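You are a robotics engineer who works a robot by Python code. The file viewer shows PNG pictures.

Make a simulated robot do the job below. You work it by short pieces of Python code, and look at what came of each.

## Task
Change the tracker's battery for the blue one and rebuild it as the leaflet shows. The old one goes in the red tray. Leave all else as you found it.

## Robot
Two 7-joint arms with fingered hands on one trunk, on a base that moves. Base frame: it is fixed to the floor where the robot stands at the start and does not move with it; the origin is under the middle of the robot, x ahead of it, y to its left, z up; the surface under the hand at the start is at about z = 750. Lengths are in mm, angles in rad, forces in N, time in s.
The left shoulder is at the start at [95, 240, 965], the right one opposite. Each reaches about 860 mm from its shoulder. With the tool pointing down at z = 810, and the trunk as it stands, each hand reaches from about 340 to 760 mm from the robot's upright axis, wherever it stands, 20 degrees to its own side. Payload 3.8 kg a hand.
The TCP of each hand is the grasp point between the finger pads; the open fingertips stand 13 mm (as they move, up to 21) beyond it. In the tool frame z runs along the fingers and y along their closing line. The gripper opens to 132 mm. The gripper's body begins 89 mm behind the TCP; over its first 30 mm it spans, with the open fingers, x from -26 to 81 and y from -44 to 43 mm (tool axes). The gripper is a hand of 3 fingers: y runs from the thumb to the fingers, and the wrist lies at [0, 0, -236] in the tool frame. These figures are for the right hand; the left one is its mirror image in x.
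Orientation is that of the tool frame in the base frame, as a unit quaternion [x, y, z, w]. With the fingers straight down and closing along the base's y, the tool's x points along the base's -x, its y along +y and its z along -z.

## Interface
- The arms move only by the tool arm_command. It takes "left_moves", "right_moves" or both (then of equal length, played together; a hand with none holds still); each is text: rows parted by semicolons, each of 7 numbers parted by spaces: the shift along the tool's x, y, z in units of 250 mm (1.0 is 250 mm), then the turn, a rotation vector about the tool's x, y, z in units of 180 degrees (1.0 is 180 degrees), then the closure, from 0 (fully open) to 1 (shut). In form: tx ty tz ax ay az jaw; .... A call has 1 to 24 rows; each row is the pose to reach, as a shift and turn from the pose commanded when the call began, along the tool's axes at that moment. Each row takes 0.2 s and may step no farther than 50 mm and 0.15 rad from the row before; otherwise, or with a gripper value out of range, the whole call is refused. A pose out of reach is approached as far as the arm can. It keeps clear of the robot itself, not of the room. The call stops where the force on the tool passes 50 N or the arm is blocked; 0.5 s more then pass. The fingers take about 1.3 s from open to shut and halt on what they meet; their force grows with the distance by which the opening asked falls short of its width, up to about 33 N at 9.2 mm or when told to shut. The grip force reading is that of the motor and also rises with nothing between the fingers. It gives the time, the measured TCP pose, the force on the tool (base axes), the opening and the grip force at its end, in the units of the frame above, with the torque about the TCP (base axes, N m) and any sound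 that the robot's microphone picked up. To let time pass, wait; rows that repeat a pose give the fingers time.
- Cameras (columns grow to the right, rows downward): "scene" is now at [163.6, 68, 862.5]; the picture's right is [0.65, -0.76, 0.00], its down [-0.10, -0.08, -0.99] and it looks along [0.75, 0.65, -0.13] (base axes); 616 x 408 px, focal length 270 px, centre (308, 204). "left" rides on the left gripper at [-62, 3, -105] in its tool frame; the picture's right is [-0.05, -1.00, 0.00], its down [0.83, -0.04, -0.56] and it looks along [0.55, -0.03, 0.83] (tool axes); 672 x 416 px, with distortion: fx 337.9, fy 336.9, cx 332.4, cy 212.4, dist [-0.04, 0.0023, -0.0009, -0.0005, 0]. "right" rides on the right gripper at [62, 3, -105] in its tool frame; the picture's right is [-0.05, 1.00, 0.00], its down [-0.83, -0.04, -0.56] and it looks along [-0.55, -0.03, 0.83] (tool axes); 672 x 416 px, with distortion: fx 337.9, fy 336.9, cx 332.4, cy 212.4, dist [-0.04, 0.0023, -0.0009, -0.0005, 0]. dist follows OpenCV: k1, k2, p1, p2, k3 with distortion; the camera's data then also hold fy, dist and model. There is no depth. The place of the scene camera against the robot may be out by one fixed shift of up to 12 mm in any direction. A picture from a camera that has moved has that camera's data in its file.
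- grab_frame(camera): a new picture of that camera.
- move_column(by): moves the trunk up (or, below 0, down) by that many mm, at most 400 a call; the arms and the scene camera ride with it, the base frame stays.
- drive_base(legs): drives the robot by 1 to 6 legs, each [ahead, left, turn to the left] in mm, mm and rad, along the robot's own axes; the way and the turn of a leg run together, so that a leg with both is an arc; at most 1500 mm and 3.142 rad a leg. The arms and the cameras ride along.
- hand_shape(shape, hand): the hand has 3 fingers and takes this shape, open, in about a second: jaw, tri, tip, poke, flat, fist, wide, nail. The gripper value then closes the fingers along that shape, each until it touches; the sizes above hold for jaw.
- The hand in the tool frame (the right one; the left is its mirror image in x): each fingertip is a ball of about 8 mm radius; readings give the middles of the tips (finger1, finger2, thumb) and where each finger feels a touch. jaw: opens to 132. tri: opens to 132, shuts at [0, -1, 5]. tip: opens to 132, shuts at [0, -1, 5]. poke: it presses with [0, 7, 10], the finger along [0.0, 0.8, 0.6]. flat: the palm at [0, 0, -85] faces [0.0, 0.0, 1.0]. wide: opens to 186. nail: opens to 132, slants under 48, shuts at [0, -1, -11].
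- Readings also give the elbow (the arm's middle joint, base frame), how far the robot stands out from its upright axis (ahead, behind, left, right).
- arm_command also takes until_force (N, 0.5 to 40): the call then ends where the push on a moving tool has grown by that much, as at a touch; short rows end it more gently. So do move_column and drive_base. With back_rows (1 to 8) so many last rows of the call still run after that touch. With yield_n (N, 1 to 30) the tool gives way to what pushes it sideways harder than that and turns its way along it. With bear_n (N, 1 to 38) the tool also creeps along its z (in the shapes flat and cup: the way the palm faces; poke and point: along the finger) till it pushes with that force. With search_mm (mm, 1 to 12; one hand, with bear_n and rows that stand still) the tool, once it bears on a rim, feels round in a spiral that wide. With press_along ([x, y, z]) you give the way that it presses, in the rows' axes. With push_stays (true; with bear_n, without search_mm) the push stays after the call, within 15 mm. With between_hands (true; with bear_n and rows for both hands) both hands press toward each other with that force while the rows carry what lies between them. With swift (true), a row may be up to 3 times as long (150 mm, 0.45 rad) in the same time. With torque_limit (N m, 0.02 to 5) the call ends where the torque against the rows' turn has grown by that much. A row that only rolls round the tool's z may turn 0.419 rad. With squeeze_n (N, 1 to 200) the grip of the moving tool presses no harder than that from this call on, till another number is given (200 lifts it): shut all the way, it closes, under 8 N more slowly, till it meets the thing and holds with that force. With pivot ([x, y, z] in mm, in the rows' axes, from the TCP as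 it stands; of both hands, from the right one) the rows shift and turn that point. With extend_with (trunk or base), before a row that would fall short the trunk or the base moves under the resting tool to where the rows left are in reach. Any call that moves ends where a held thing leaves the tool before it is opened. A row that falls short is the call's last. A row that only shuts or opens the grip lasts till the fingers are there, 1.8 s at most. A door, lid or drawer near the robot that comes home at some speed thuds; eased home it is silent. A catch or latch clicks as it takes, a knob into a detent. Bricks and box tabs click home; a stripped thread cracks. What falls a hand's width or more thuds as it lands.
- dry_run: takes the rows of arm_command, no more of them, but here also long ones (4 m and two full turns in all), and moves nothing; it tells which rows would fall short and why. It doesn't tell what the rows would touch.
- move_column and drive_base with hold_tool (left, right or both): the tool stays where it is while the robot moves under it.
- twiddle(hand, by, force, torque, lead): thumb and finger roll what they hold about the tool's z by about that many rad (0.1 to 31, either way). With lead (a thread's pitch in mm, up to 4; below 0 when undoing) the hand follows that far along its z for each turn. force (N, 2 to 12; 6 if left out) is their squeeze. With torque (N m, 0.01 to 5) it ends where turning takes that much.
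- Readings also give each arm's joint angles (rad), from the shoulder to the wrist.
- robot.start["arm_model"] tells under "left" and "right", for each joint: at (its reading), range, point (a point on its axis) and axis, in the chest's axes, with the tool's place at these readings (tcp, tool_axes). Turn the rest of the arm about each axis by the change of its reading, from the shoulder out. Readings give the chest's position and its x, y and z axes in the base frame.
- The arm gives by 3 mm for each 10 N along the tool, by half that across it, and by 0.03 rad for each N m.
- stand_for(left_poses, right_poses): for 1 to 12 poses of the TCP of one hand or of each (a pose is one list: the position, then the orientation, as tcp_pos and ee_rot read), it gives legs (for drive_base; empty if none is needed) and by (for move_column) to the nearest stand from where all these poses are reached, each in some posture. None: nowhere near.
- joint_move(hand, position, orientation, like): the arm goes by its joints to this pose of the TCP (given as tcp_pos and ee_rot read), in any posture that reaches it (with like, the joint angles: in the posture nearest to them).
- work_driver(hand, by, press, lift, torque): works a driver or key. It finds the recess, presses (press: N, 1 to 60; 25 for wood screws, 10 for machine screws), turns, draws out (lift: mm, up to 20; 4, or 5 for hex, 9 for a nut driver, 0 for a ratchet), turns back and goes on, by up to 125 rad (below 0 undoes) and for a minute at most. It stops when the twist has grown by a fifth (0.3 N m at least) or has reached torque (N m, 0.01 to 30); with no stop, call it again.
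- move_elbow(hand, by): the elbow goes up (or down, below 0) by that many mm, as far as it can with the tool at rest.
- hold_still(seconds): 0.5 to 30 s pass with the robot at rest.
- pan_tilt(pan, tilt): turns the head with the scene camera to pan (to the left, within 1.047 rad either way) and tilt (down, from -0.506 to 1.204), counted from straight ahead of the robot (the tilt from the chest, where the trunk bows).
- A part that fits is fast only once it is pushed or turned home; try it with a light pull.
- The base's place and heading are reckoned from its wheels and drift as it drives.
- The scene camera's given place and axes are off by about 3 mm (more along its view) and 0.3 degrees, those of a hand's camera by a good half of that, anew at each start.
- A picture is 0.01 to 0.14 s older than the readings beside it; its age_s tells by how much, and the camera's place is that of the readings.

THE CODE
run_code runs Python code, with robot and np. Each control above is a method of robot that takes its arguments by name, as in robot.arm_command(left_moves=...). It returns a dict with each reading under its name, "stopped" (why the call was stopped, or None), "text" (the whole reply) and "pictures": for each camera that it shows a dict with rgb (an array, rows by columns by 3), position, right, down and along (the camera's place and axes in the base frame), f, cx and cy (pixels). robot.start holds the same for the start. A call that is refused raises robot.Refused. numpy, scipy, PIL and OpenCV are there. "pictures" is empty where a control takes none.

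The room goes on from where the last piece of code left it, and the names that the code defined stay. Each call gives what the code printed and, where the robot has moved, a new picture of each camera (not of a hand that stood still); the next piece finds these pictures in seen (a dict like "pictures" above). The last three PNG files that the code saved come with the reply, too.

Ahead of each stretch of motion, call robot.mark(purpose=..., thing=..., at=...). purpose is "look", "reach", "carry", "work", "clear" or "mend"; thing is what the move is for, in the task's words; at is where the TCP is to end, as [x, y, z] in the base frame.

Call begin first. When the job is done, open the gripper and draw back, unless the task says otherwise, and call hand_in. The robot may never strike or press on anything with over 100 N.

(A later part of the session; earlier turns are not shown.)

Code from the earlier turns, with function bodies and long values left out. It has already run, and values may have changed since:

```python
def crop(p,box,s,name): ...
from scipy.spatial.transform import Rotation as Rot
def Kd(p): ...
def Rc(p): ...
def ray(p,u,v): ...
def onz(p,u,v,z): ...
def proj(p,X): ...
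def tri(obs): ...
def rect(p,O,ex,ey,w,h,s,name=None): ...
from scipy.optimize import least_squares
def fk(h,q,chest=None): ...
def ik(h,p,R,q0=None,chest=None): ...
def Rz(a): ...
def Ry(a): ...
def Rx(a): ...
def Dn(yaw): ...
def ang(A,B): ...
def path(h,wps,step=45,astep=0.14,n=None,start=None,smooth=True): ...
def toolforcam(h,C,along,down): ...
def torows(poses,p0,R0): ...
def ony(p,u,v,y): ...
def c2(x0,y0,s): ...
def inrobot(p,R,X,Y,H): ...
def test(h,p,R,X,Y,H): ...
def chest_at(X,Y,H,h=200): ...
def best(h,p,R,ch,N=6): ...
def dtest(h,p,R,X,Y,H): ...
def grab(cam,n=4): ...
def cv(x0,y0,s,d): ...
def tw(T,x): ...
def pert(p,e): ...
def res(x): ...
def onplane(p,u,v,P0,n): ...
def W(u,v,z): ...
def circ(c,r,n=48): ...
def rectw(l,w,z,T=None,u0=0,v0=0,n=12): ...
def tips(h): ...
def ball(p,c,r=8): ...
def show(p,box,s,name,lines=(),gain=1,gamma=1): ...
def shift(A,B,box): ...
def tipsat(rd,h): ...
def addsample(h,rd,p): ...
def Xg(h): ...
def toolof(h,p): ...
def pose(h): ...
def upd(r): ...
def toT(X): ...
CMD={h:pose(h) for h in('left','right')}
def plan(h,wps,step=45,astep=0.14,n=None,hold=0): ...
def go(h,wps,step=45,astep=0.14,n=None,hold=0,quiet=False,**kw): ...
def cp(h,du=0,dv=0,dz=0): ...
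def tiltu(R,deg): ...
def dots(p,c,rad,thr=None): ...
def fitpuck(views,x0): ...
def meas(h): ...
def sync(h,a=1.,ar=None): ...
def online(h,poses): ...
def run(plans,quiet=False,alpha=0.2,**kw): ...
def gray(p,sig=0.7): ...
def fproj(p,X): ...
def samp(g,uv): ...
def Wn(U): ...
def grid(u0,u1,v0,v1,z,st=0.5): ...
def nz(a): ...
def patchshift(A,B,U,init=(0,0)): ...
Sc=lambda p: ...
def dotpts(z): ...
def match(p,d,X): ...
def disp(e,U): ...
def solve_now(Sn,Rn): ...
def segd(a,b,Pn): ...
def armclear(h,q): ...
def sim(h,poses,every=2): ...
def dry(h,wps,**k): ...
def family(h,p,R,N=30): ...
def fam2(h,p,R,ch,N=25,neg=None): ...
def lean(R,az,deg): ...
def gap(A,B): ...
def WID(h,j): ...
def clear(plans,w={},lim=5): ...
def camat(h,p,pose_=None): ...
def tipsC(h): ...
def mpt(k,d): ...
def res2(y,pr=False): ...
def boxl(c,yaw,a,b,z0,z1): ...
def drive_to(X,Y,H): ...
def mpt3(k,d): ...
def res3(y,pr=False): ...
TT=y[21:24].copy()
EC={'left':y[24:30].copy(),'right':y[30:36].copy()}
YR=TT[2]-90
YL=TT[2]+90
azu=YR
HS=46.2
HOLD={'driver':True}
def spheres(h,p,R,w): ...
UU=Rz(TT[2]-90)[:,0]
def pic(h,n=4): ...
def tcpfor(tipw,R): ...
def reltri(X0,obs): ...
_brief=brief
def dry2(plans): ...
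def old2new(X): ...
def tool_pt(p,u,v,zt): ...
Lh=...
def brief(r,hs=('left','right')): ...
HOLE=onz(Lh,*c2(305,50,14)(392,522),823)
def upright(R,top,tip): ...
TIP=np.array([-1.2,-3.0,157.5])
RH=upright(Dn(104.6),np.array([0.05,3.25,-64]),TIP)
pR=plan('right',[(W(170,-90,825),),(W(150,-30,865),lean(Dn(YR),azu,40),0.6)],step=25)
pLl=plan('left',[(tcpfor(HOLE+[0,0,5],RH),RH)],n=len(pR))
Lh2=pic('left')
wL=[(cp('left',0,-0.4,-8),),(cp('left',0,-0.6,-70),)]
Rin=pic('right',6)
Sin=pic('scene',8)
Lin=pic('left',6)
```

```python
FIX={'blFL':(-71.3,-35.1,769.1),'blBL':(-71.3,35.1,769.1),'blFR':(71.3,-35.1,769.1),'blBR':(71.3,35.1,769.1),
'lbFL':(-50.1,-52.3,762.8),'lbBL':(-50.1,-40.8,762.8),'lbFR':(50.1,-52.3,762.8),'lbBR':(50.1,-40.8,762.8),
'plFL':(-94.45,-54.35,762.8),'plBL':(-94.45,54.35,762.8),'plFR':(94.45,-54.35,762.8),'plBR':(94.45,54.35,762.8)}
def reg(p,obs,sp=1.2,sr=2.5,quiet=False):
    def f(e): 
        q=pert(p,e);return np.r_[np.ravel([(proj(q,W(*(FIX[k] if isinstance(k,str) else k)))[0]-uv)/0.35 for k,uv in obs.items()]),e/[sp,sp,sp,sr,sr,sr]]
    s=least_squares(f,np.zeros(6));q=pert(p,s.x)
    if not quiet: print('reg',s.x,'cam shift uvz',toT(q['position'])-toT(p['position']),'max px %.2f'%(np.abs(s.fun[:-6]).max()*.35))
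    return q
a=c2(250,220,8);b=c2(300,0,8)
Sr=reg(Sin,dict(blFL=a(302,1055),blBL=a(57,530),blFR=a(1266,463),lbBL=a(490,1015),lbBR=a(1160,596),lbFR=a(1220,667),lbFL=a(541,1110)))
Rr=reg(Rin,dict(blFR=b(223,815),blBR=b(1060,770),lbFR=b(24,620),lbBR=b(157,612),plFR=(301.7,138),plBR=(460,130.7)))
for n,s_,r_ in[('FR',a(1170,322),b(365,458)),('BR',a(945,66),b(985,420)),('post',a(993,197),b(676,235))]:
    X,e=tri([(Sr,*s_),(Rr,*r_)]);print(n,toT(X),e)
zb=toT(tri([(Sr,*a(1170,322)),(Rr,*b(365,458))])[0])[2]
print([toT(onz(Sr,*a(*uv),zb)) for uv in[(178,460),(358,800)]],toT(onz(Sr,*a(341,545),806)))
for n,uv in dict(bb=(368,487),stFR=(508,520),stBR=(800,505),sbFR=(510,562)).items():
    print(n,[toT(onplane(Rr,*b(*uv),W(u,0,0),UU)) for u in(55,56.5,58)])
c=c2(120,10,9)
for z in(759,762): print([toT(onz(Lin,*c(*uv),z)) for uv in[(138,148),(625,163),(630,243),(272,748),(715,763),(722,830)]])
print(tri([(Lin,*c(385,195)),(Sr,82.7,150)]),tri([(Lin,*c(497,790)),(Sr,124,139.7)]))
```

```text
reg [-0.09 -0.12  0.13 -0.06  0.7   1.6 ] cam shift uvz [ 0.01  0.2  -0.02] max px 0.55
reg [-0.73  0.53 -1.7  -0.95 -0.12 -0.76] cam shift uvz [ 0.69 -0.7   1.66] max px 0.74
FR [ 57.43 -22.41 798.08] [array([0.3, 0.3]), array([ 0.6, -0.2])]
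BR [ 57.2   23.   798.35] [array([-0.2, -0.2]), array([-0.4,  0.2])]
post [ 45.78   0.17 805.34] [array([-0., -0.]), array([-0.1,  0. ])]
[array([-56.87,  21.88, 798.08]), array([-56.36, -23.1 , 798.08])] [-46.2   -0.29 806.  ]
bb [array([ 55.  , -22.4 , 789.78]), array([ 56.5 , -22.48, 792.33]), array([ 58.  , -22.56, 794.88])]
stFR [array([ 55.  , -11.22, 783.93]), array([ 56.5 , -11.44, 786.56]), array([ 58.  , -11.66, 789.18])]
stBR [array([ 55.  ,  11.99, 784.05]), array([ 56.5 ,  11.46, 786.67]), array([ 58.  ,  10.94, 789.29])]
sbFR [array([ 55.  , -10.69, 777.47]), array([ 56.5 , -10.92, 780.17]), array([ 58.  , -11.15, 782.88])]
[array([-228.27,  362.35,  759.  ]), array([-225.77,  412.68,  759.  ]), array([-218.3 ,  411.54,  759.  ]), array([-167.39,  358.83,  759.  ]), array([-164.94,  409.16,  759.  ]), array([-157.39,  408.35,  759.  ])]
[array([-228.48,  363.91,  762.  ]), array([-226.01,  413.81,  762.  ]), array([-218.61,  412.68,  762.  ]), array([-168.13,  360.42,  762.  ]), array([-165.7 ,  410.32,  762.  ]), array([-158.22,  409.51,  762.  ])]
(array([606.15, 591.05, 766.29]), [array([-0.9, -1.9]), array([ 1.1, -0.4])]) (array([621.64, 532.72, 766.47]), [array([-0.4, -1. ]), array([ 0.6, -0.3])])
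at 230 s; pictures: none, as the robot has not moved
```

```python
wL=[([690,570,1005],Dn(105),0.5),(W(-25,90,900),Dn(YL),0.52),(W(0,0,838),Dn(YL),0.52)]
pLl=plan('left',wL);sim('left',plan('left',wL+[(W(0,0,803),)]),3)
if clear({'left':pLl})[0] and dry('left',wL+[(W(0,0,803),)]):
    robot.mark(purpose="reach",thing="green board",at=W(0,0,803).tolist())
    r=go('left',wL,hold=1)
    Lb0=pic('left');show(Lb0,(220,0,450,290),4,'a.png',[rectw(114,45,798.2),rectw(142.6,70.2,769.1),circ(W(HS,0,806),4.5),circ(W(-HS,0,806),4.5)])
```

```text
0 [-186.  501. 1005.] e0.0 [ 1.33  1.31 -0.99  0.97 -1.58  1.68  0.73] elbow [ 447.  694. 1208.] leaflet 193
3 [-146.  382.  982.] e0.0 [ 1.2   1.45 -0.96  1.59 -1.5   1.59  1.22] elbow [ 424.  737. 1210.] leaflet 194
6 [-98. 267. 950.] e0.0 [ 1.19  1.36 -0.98  1.94 -1.56  1.55  1.65] elbow [ 437.  717. 1191.] leaflet 181
9 [-50. 151. 917.] e0.0 [ 1.23  1.11 -1.06  2.12 -1.68  1.58  2.07] elbow [ 462.  649. 1153.] leaflet 157
12 [-11.  41. 866.] e0.0 [ 1.24  0.77 -1.2   2.14 -1.86  1.61  2.4 ] elbow [ 463.  553. 1099.] leaflet 154
14 [  0.   0. 803.] e0.0 [ 1.18  0.62 -1.32  2.05 -2.02  1.56  2.46] elbow [ 444.  521. 1056.] leaflet 149
gaps [532, 496, 455, 414, 374, 335, 296, 258, 221, 187, 155, 131, 117, 101]
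every row is in reach
left cmd [  0.   0. 838.] meas-cmd [-1.92  1.86  1.79] deg 0.31
t=233.1
 left p=[305.  259.7 839.8] uvz=[ -1.92   1.86 839.79] z=[-0.002, -0.001, -1.0] yaw=107.51 Fuvz=[-0.44 -0.38  0.6 ] Tuvz=[0.   0.   0.03] w=63.3 ff=0.1 q=[ 1.2   0.64 -1.24  2.11 -1.95  1.63  2.48] tips=[[-12.6, 40.3, 5.1], [12.1, 39.3, 4.8], [-0.1, -41.8, 3.9]]
at 233 s; pictures: scene, left, a.png
```

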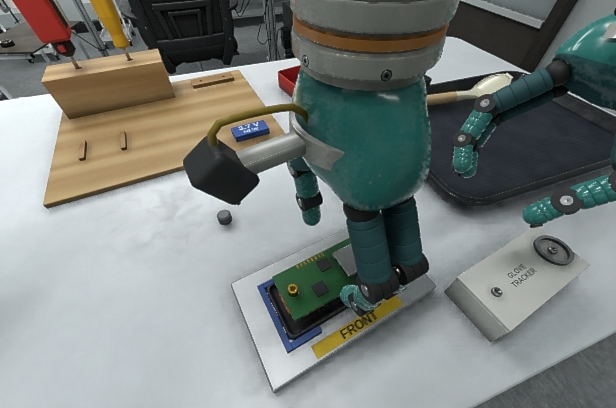

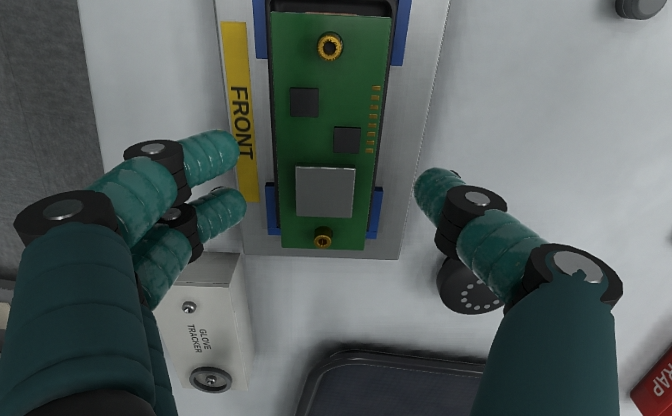

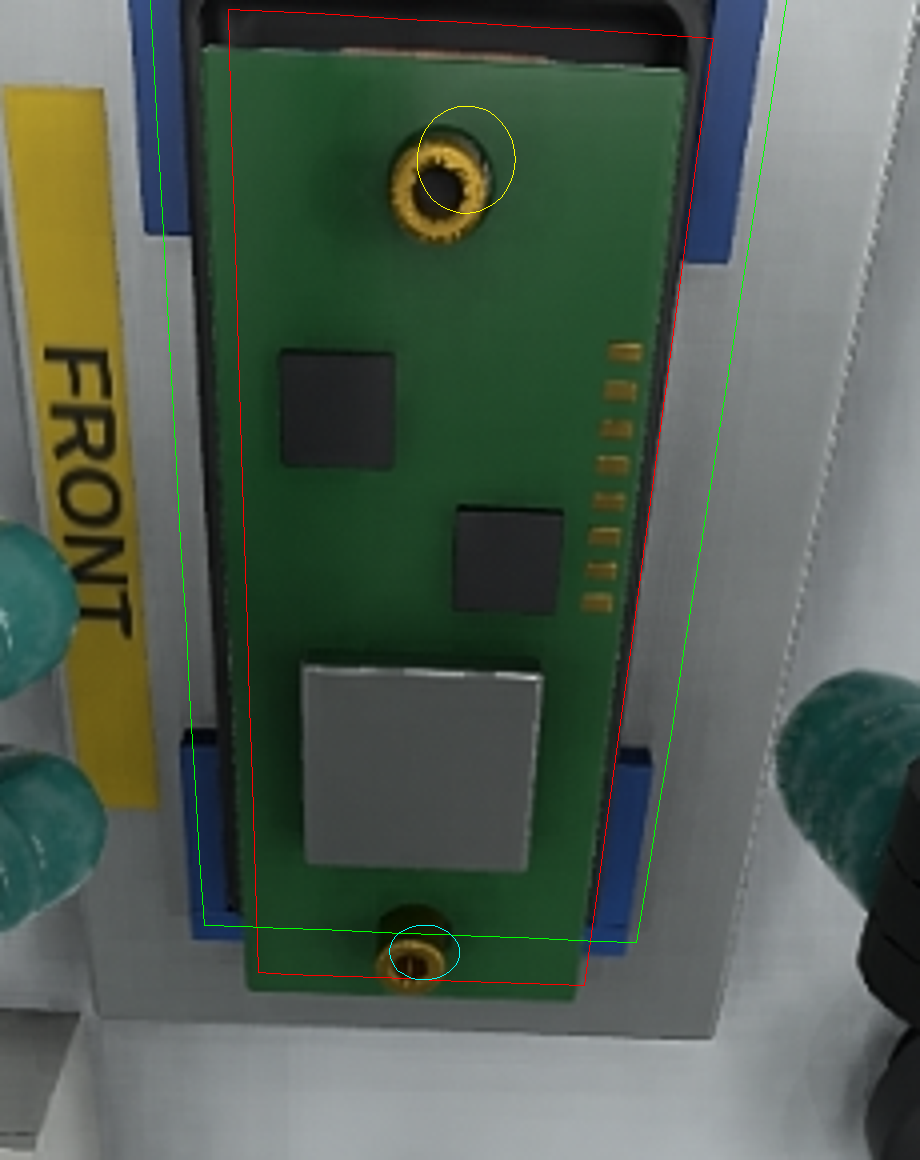

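```python
FIX.update(poL=(-HS,0,806),poR=(HS,0,806))
def tool_from(h,q):
    e=EC[h];Rn=Rc(q)@Rot.from_rotvec(e[3:]/1000).as_matrix().T;pos=q['position']-Rn@e[:3];xt,xR=Xg(h);R=Rn@xR.T;return pos-R@xt,R
def fixcmd(h,p,obs,**k):
    q=reg(p,obs,sp=2.5,sr=3,**k);t,R=tool_from(h,q);q['tool']=(t,R)
    print(h,'true uvz',toT(t),'was',toT(CMD[h][0]),'rot deg',np.degrees(Rz(90-TT[2])@Rot.from_matrix(R@CMD[h][1].T).as_rotvec()));CMD[h]=(t,R);return q
a=c2(220,0,4)
Lb0r=fixcmd('left',Lb0,dict(lbBL=a(104,88),lbFL=a(5,86),lbBR=a(158,809),blFR=a(193,940),blBR=a(626,956),plBR=a(713,1038),plFR=a(100,1018),poL=a(439,189),poR=a(411,967)))
cs=[toT(onz(Lb0r,*a(*uv),798.2)) for uv in[(203,47),(686,70),(247,990),(576,1002)]];print(cs,np.mean(cs,0))
bc=np.mean(cs,0)
r=go('left',[(W(0,bc[1],803),Dn(YL),0.57)],step=18,hold=1,alpha=0)
Lb1=pic('left');Rb1=pic('right')
r=go('left',[(None,None,0.63),(None,None,0.78)],n=5,hold=2,squeeze_n=10,alpha=0)
BRD_ON=CMD['left'];Lb2=pic('left');Rb2=pic('right');Sb2=pic('scene')
show(Lb2,(200,0,470,340),3.5,'a.png',[rectw(114,45,798.2),circ(W(HS,0,806),4.5),circ(W(-HS,0,806),4.5)]);show(Sb2,(260,210,420,350),7,'b.png')
```

```text
reg [ 2.52 -0.84 -1.85  6.52 -3.4   2.86] cam shift uvz [-1.86  2.43  1.08] max px 0.70
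left true uvz [ -2.91   2.38 839.04] was [ -0.38   0.37 838.36] rot deg [-0.09  0.37 -0.24]
[array([-56.64, -22.96, 798.2 ]), array([-56.93,  22.66, 798.2 ]), array([ 57.54, -22.61, 798.2 ]), array([ 57.5 ,  23.39, 798.2 ])] [  0.37   0.12 798.2 ]
left cmd [  0.     0.12 803.  ] meas-cmd [ 2.91 -2.82  0.31] deg 0.51
t=234.2
 left p=[302.2 253.7 803.3] uvz=[  2.91  -2.69 803.31] z=[0.008, 0.0, -1.0] yaw=108.01 Fuvz=[0.53 0.35 0.5 ] Tuvz=[-0.    0.02  0.  ] w=55.9 ff=0.0 q=[ 1.15  0.6  -1.29  2.04 -2.04  1.58  2.46] tips=[[-12.5, 36.2, 5.0], [13.1, 35.6, 3.9], [0.3, -37.0, 4.2]]
left cmd [  0.     0.12 803.  ] meas-cmd [ 2.69 -2.19  0.48] deg 0.51
t=236.0
 left p=[302.7 254.1 803.5] uvz=[  2.69  -2.07 803.48] z=[0.008, 0.001, -1.0] yaw=108.01 Fuvz=[-0.06  0.45 -0.15] Tuvz=[-0.    0.03 -0.01] w=43.0 ff=9.8 q=[ 1.15  0.61 -1.29  2.05 -2.04  1.58  2.46] tips=[[-12.1, 28.7, 5.5], [11.2, 29.1, 4.8], [0.3, -30.2, 4.0]]
  | left_touch: [[-10.9, 23.1, 6.0], [11.9, 23.6, 4.9], [0.1, -23.6, 4.2]]
at 236 s; pictures: scene, left, a.png, b.png
```

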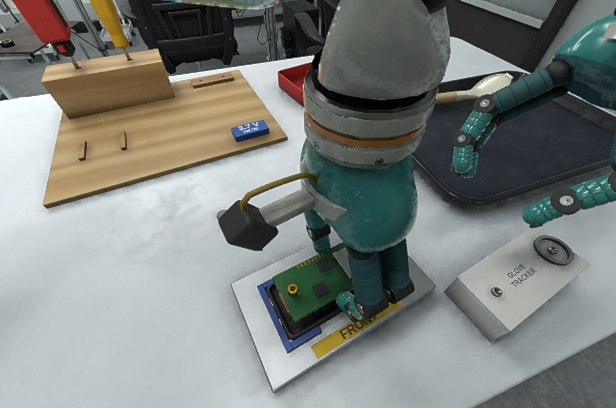

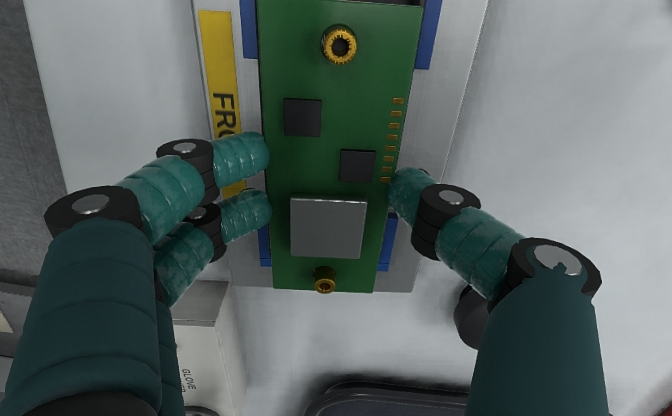

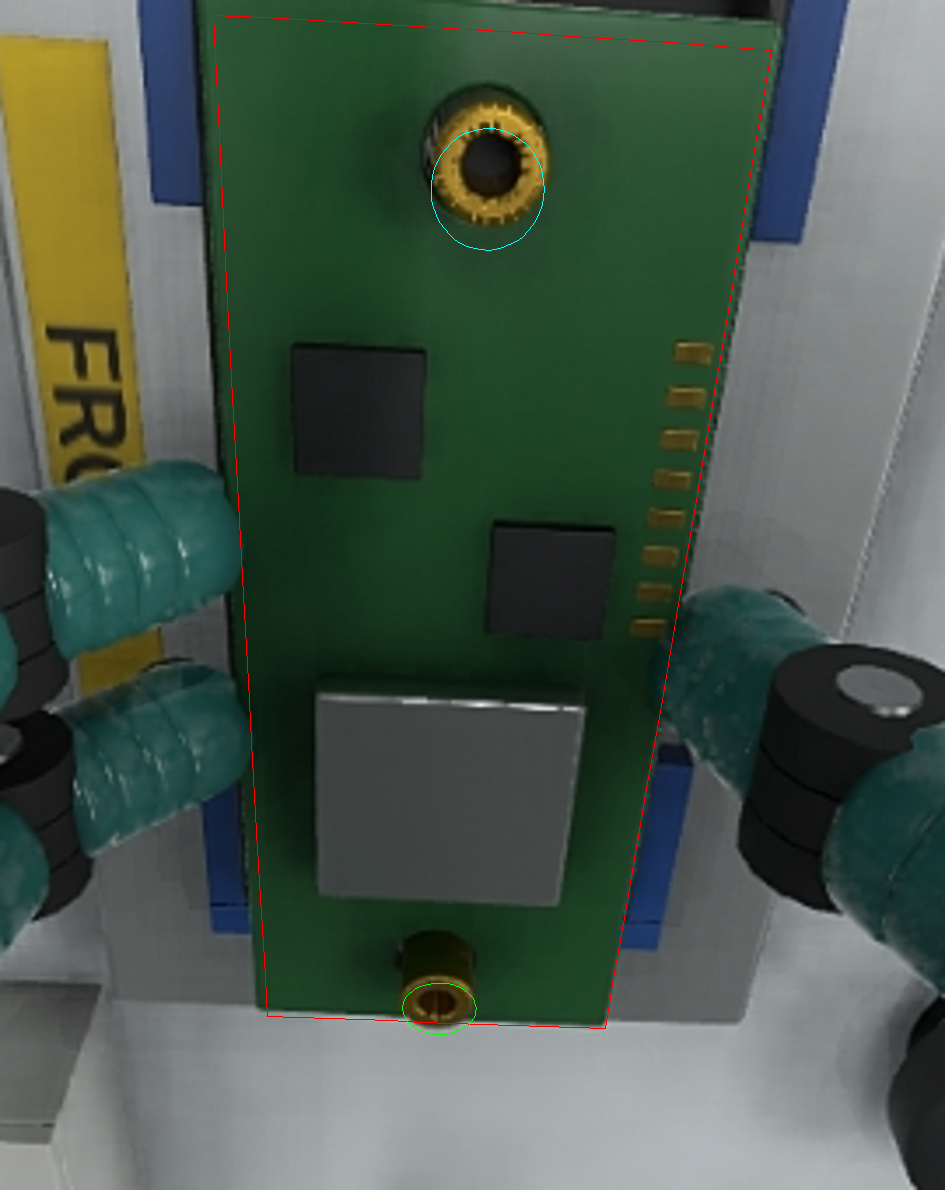

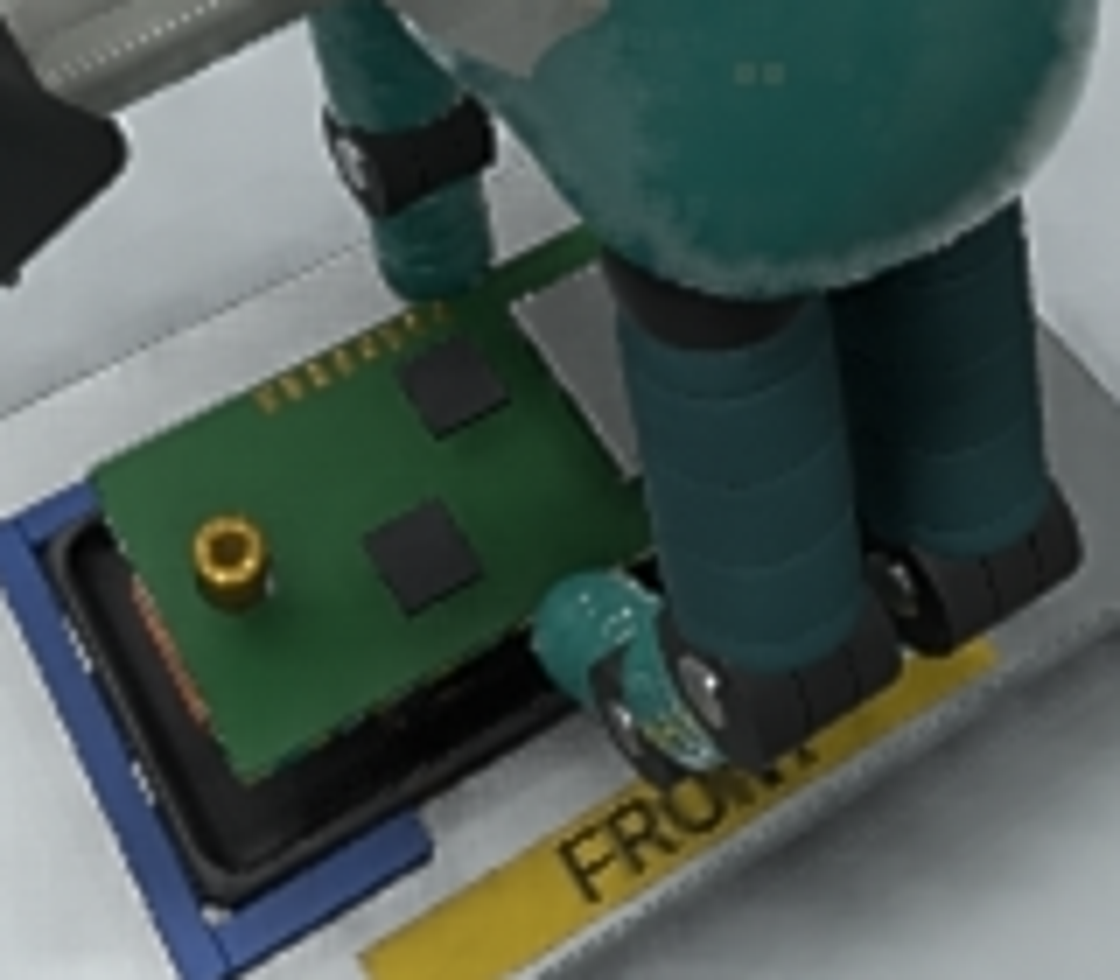

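```python
robot.mark(purpose="carry",thing="green board",at=W(-192.5,386,768).tolist())
r=go('left',[(cp('left',dz=14),)],step=4,until_force=3,alpha=0)
Lb3=pic('left');Rb3=pic('right');BRD_UP=CMD['left']
show(Lb3,(200,0,470,340),3.5,'a.png');show(Rb3,(300,0,460,115),8,'b.png',gamma=0.7)
```

```text
left cmd [  0.     0.12 817.  ] meas-cmd [ 3.46 -2.04 -0.75] deg 0.52
t=237.4
 left p=[303.1 253.4 816.3] uvz=[  3.46  -1.92 816.25] z=[0.008, 0.002, -1.0] yaw=108.00 Fuvz=[ 0.32 -0.63 -0.7 ] Tuvz=[-0.   -0.01  0.01] w=42.6 ff=10.3 q=[ 1.17  0.61 -1.27  2.07 -2.02  1.6   2.47] tips=[[-12.1, 28.7, 5.5], [11.2, 29.1, 4.8], [-0.2, -28.8, 4.3]]
  | left_touch: [[-10.8, 23.4, 4.8], [11.7, 23.0, 5.3], [0.4, -23.4, 4.0]]
at 237 s; pictures: scene, left, a.png, b.png
```

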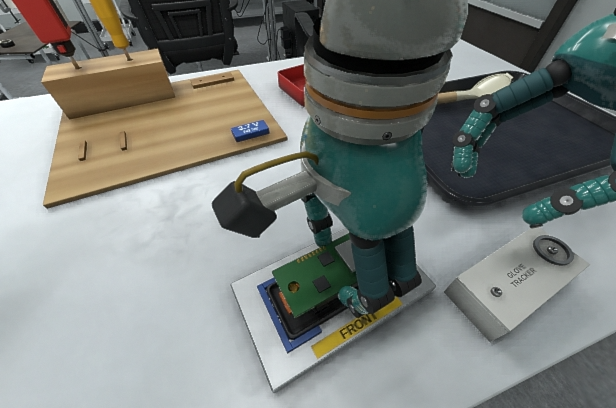

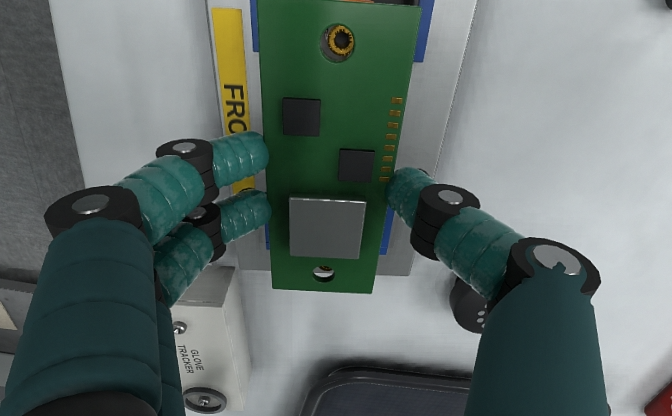

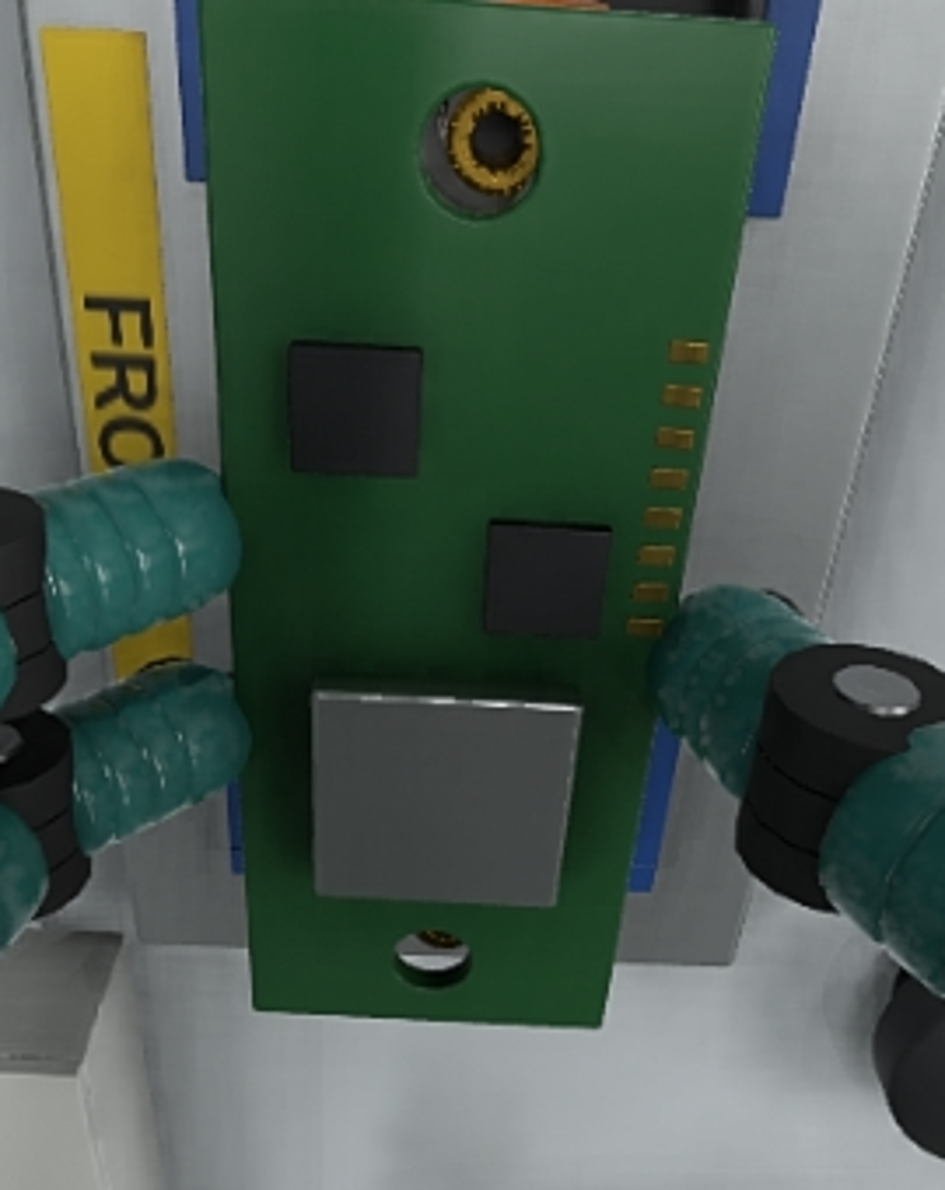

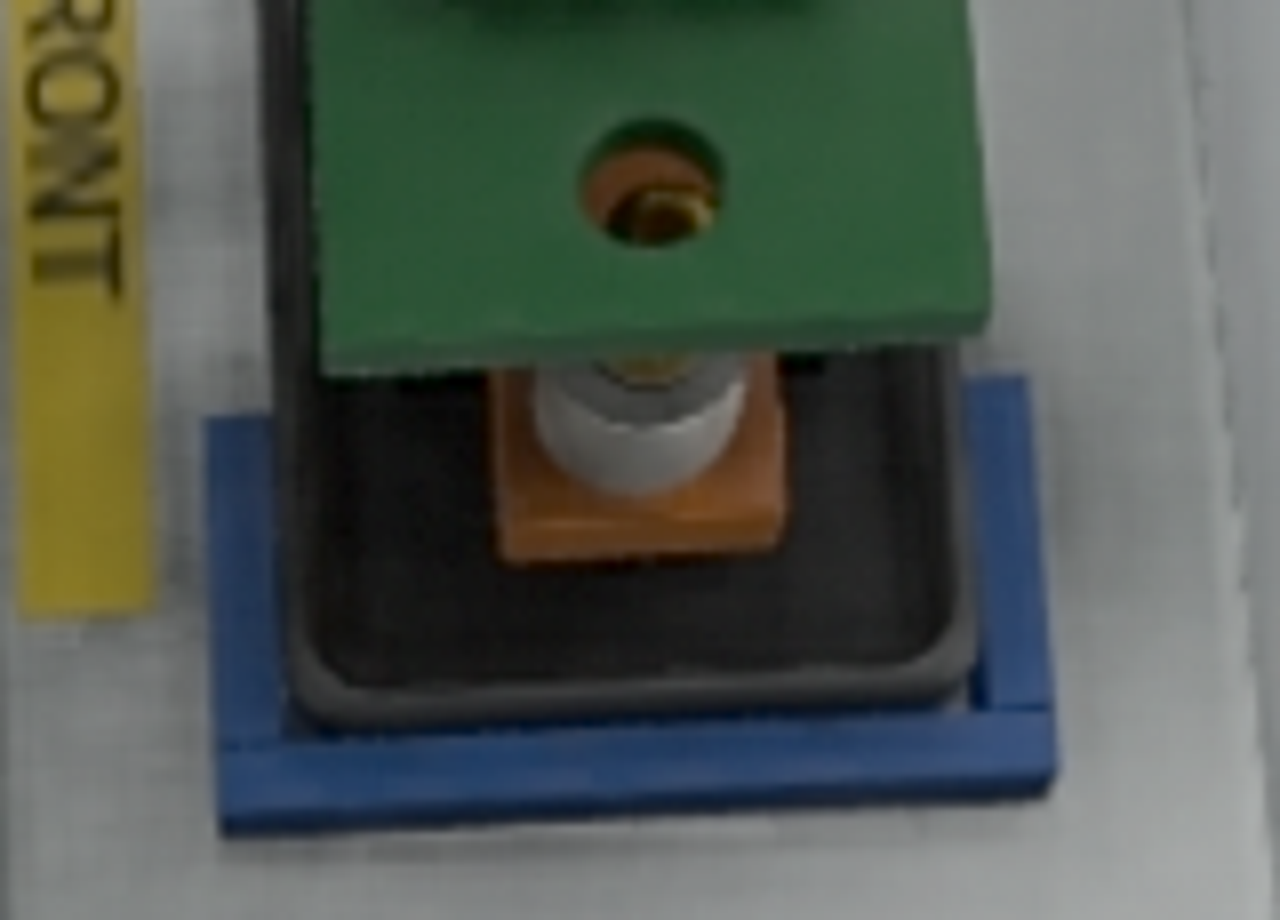

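```python
sync('left',0.7,0.7)
YM=TT[2]-2.9+90
wL=[(W(-10,25,835),),(W(-150,300,830),Dn(YM)),(W(-190,385.5,782),)]
if dry('left',wL):
    r=go('left',wL,step=35,hold=1)
    Lm=pic('left');Sm=pic('scene')
    ribs=[np.array([W(u+du,v+dv,761.5) for du,dv in((-5,-25),(-2.5,25),(5,25),(2.5,-25),(-5,-25))]) for u,v in((-223.3,388),(-163,385))]
    show(Lm,(180,0,490,340),3,'a.png',ribs);show(Sm,(40,90,180,200),8,'b.png',ribs)
```

```text
every row is in reach
left cmd [-190.   385.5  782. ] meas-cmd [ 0.35 -1.68 -1.06] deg 0.49
t=240.5
 left p=[611.4 555.1 780.9] uvz=[-189.65  383.82  780.94] z=[0.004, 0.001, -1.0] yaw=105.30 Fuvz=[-0.25 -0.13  0.6 ] Tuvz=[-0.03  0.01 -0.02] w=42.4 ff=11.0 q=[ 0.9   1.35 -1.13  1.51 -1.65  1.15  1.14] tips=[[-12.1, 28.7, 5.5], [11.2, 29.1, 4.8], [-0.2, -28.8, 4.3]]
  | left_touch: [[-11.0, 23.1, 4.4], [11.4, 22.8, 5.2], [0.5, -22.6, 4.0]]
at 241 s; pictures: scene, left, a.png, b.png
```

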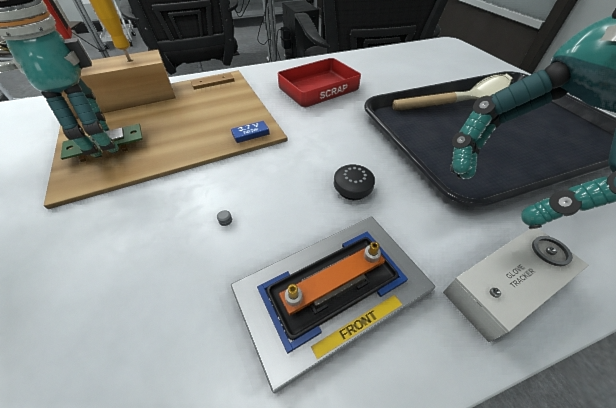

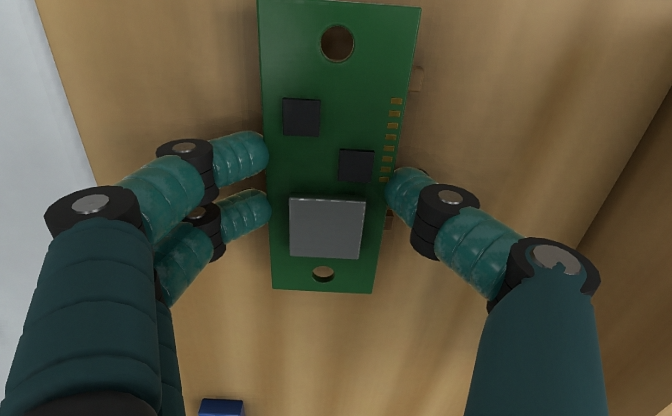

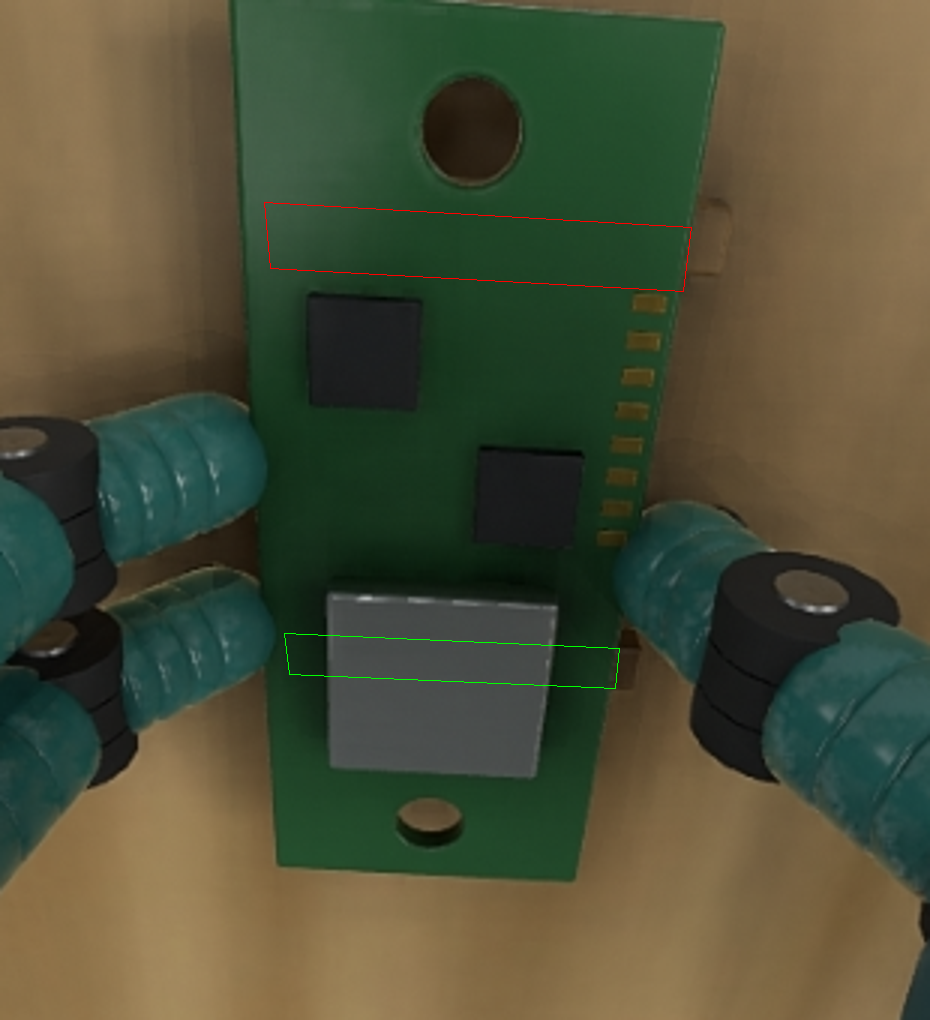

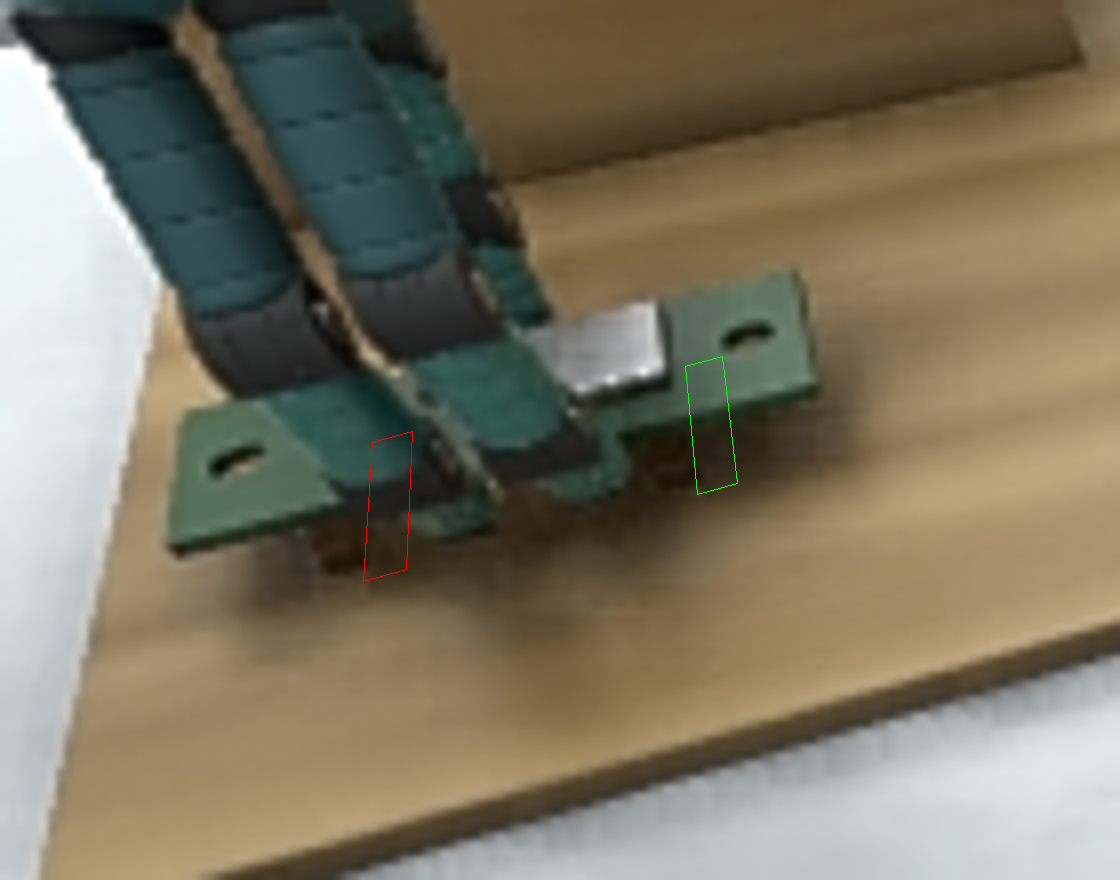

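```python
r=go('left',[(cp('left',-4,4,-5),),(cp('left',-4,4,-20),)],step=3,until_force=2)
Lm1=pic('left');Sm1=pic('scene');show(Sm1,(40,90,180,200),8,'b.png',gamma=0.7)
```

```text
left cmd [-193.93  389.16  774.16] meas-cmd [-0.01 -0.71  0.  ] deg 0.33
t=242.1
 left p=[614.5 560.6 774.2] uvz=[-193.94  388.46  774.16] z=[0.004, 0.002, -1.0] yaw=105.23 Fuvz=[-0.48  0.15 -0.4 ] Tuvz=[-0.03  0.02  0.01] w=42.7 ff=10.3 q=[ 0.89  1.33 -1.13  1.48 -1.65  1.14  1.12] tips=[[-12.1, 28.7, 5.5], [11.2, 29.1, 4.8], [-0.2, -28.8, 4.3]]
  | left_touch: [[-11.3, 23.6, 6.0], [11.8, 23.0, 5.1], [0.7, -23.1, 3.9]]
  STOPPED: stopped in row 5 (left hand): the force on the tool changed by as much as was asked; the commanded pose now li
at 242 s; pictures: scene, left, b.png
```

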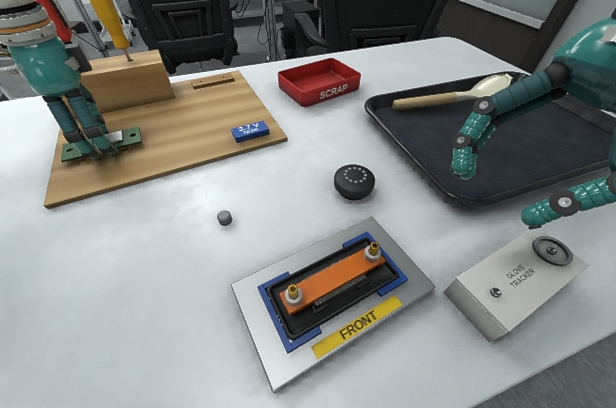

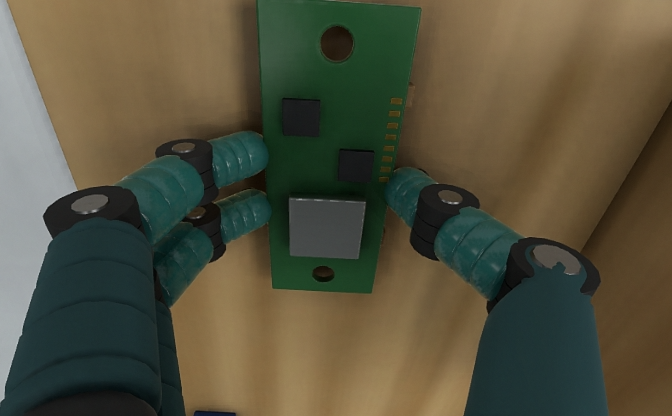

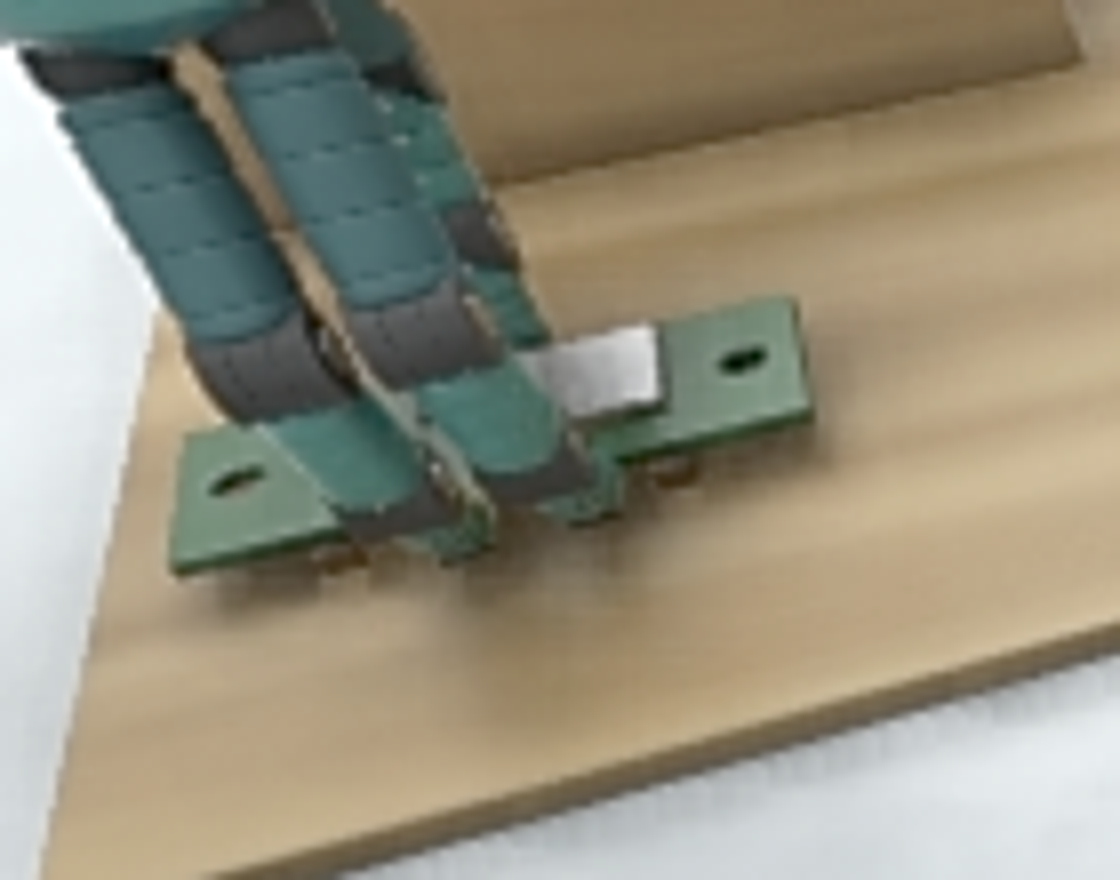

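```python
r=go('left',[(cp('left',dz=-6),)],step=1.5,hold=2,until_force=3)
```

```text
left cmd [-193.93  389.02  773.96] meas-cmd [ 0.18 -0.63  0.  ] deg 0.29
t=243.2
 left p=[614.5 560.4 774. ] uvz=[-193.75  388.4   773.96] z=[0.004, 0.002, -1.0] yaw=105.24 Fuvz=[-0.09 -0.29 -0.3 ] Tuvz=[-0.01 -0.02  0.03] w=42.3 ff=10.0 q=[ 0.89  1.33 -1.13  1.48 -1.65  1.14  1.12] tips=[[-12.1, 28.7, 5.5], [11.2, 29.1, 4.8], [-0.2, -28.8, 4.3]]
  | left_touch: [[-11.7, 23.5, 6.1], [11.7, 23.0, 5.1], [0.2, -23.5, 4.4]]
  STOPPED: stopped in row 3 (left hand): the force on the tool changed by as much as was asked; the commanded pose now li
at 243 s; pictures: scene
```

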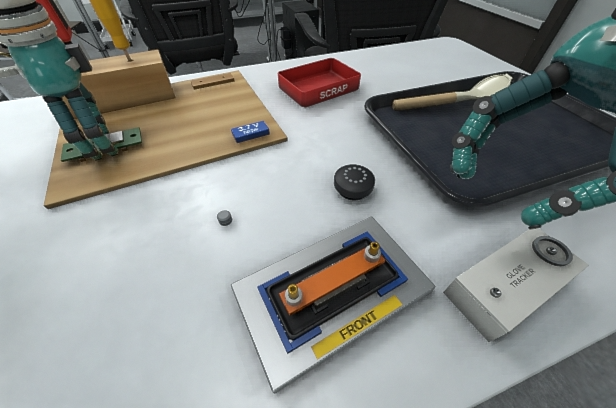

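```python
BRD_PARK=CMD['left']
robot.mark(purpose="clear",thing="green board",at=cp('left',dz=40).tolist())
r=go('left',[(None,None,0.66),(None,None,0.56)],n=3,quiet=True);Lm2=pic('left')
Sst=pic('scene',8);Rst=pic('right',6)
show(Sst,(255,220,420,355),8,'a.png',gamma=0.6);show(Rst,(300,0,460,115),8,'b.png',gamma=0.6)
wL=[(cp('left',dz=35),),(W(-110,260,860),Dn(70)),(W(-30,150,880),Dn(25))]
wR=[(W(60,-5,870),lean(Dn(YR),azu,15),0.66),(W(0,0,835),Dn(YR),0.66)]
pLl=plan('left',wL,step=40);pR=plan('right',wR,n=len(pLl))
if clear({'right':pR,'left':pLl},lim=15)[0] and dry2({'right':pR,'left':pLl}):
    robot.mark(purpose="reach",thing="orange strap",at=W(0,0,792).tolist())
    r=run({'right':pR+pR[-1:],'left':pLl})
    Rs0=pic('right');show(Rs0,(220,0,450,300),4,'c.png',[rectw(113,22,787),rectw(142.6,70.2,769.1),circ(W(HS,0,806),4.5),circ(W(-HS,0,806),4.5)],gamma=0.7)
```

```text
gaps [421, 380, 339, 293, 248, 211, 178, 147, 118, 86, 56]
['every row is in reach']
right cmd [  0.   0. 835.] meas-cmd [ 1.33 -0.55  0.08] deg 0.21
left cmd [-30. 150. 880.] meas-cmd [ 0.67 -0.37  0.28] deg 0.35
t=247.3
 right p=[303.7 255.8 835.1] uvz=[  1.33  -0.55 835.08] z=[-0.0, 0.002, -1.0] yaw=-72.38 Fuvz=[-0.5  -0.26  0.2 ] Tuvz=[ 0.01 -0.04  0.  ] w=45.4 ff=0.1 q=[ 1.48  0.4  -1.47  1.87  1.32 -1.41  0.97] tips=[[12.4, 31.1, 5.0], [-11.5, 31.9, 4.6], [0.0, -31.6, 3.1]]
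 left p=[437.4 330.9 880.3] uvz=[-29.33 149.63 880.28] z=[-0.004, 0.003, -1.0] yaw=24.84 Fuvz=[0.19 0.26 0.  ] Tuvz=[-0.04  0.01  0.  ] w=57.6 ff=0.2 q=[ 1.25  1.03 -1.18  2.04 -1.75  1.51  0.63] tips=[[-12.1, 36.3, 5.5], [11.7, 36.8, 4.6], [-0.3, -37.4, 3.7]]
at 247 s; pictures: scene, right, left, a.png, b.png, c.png
```

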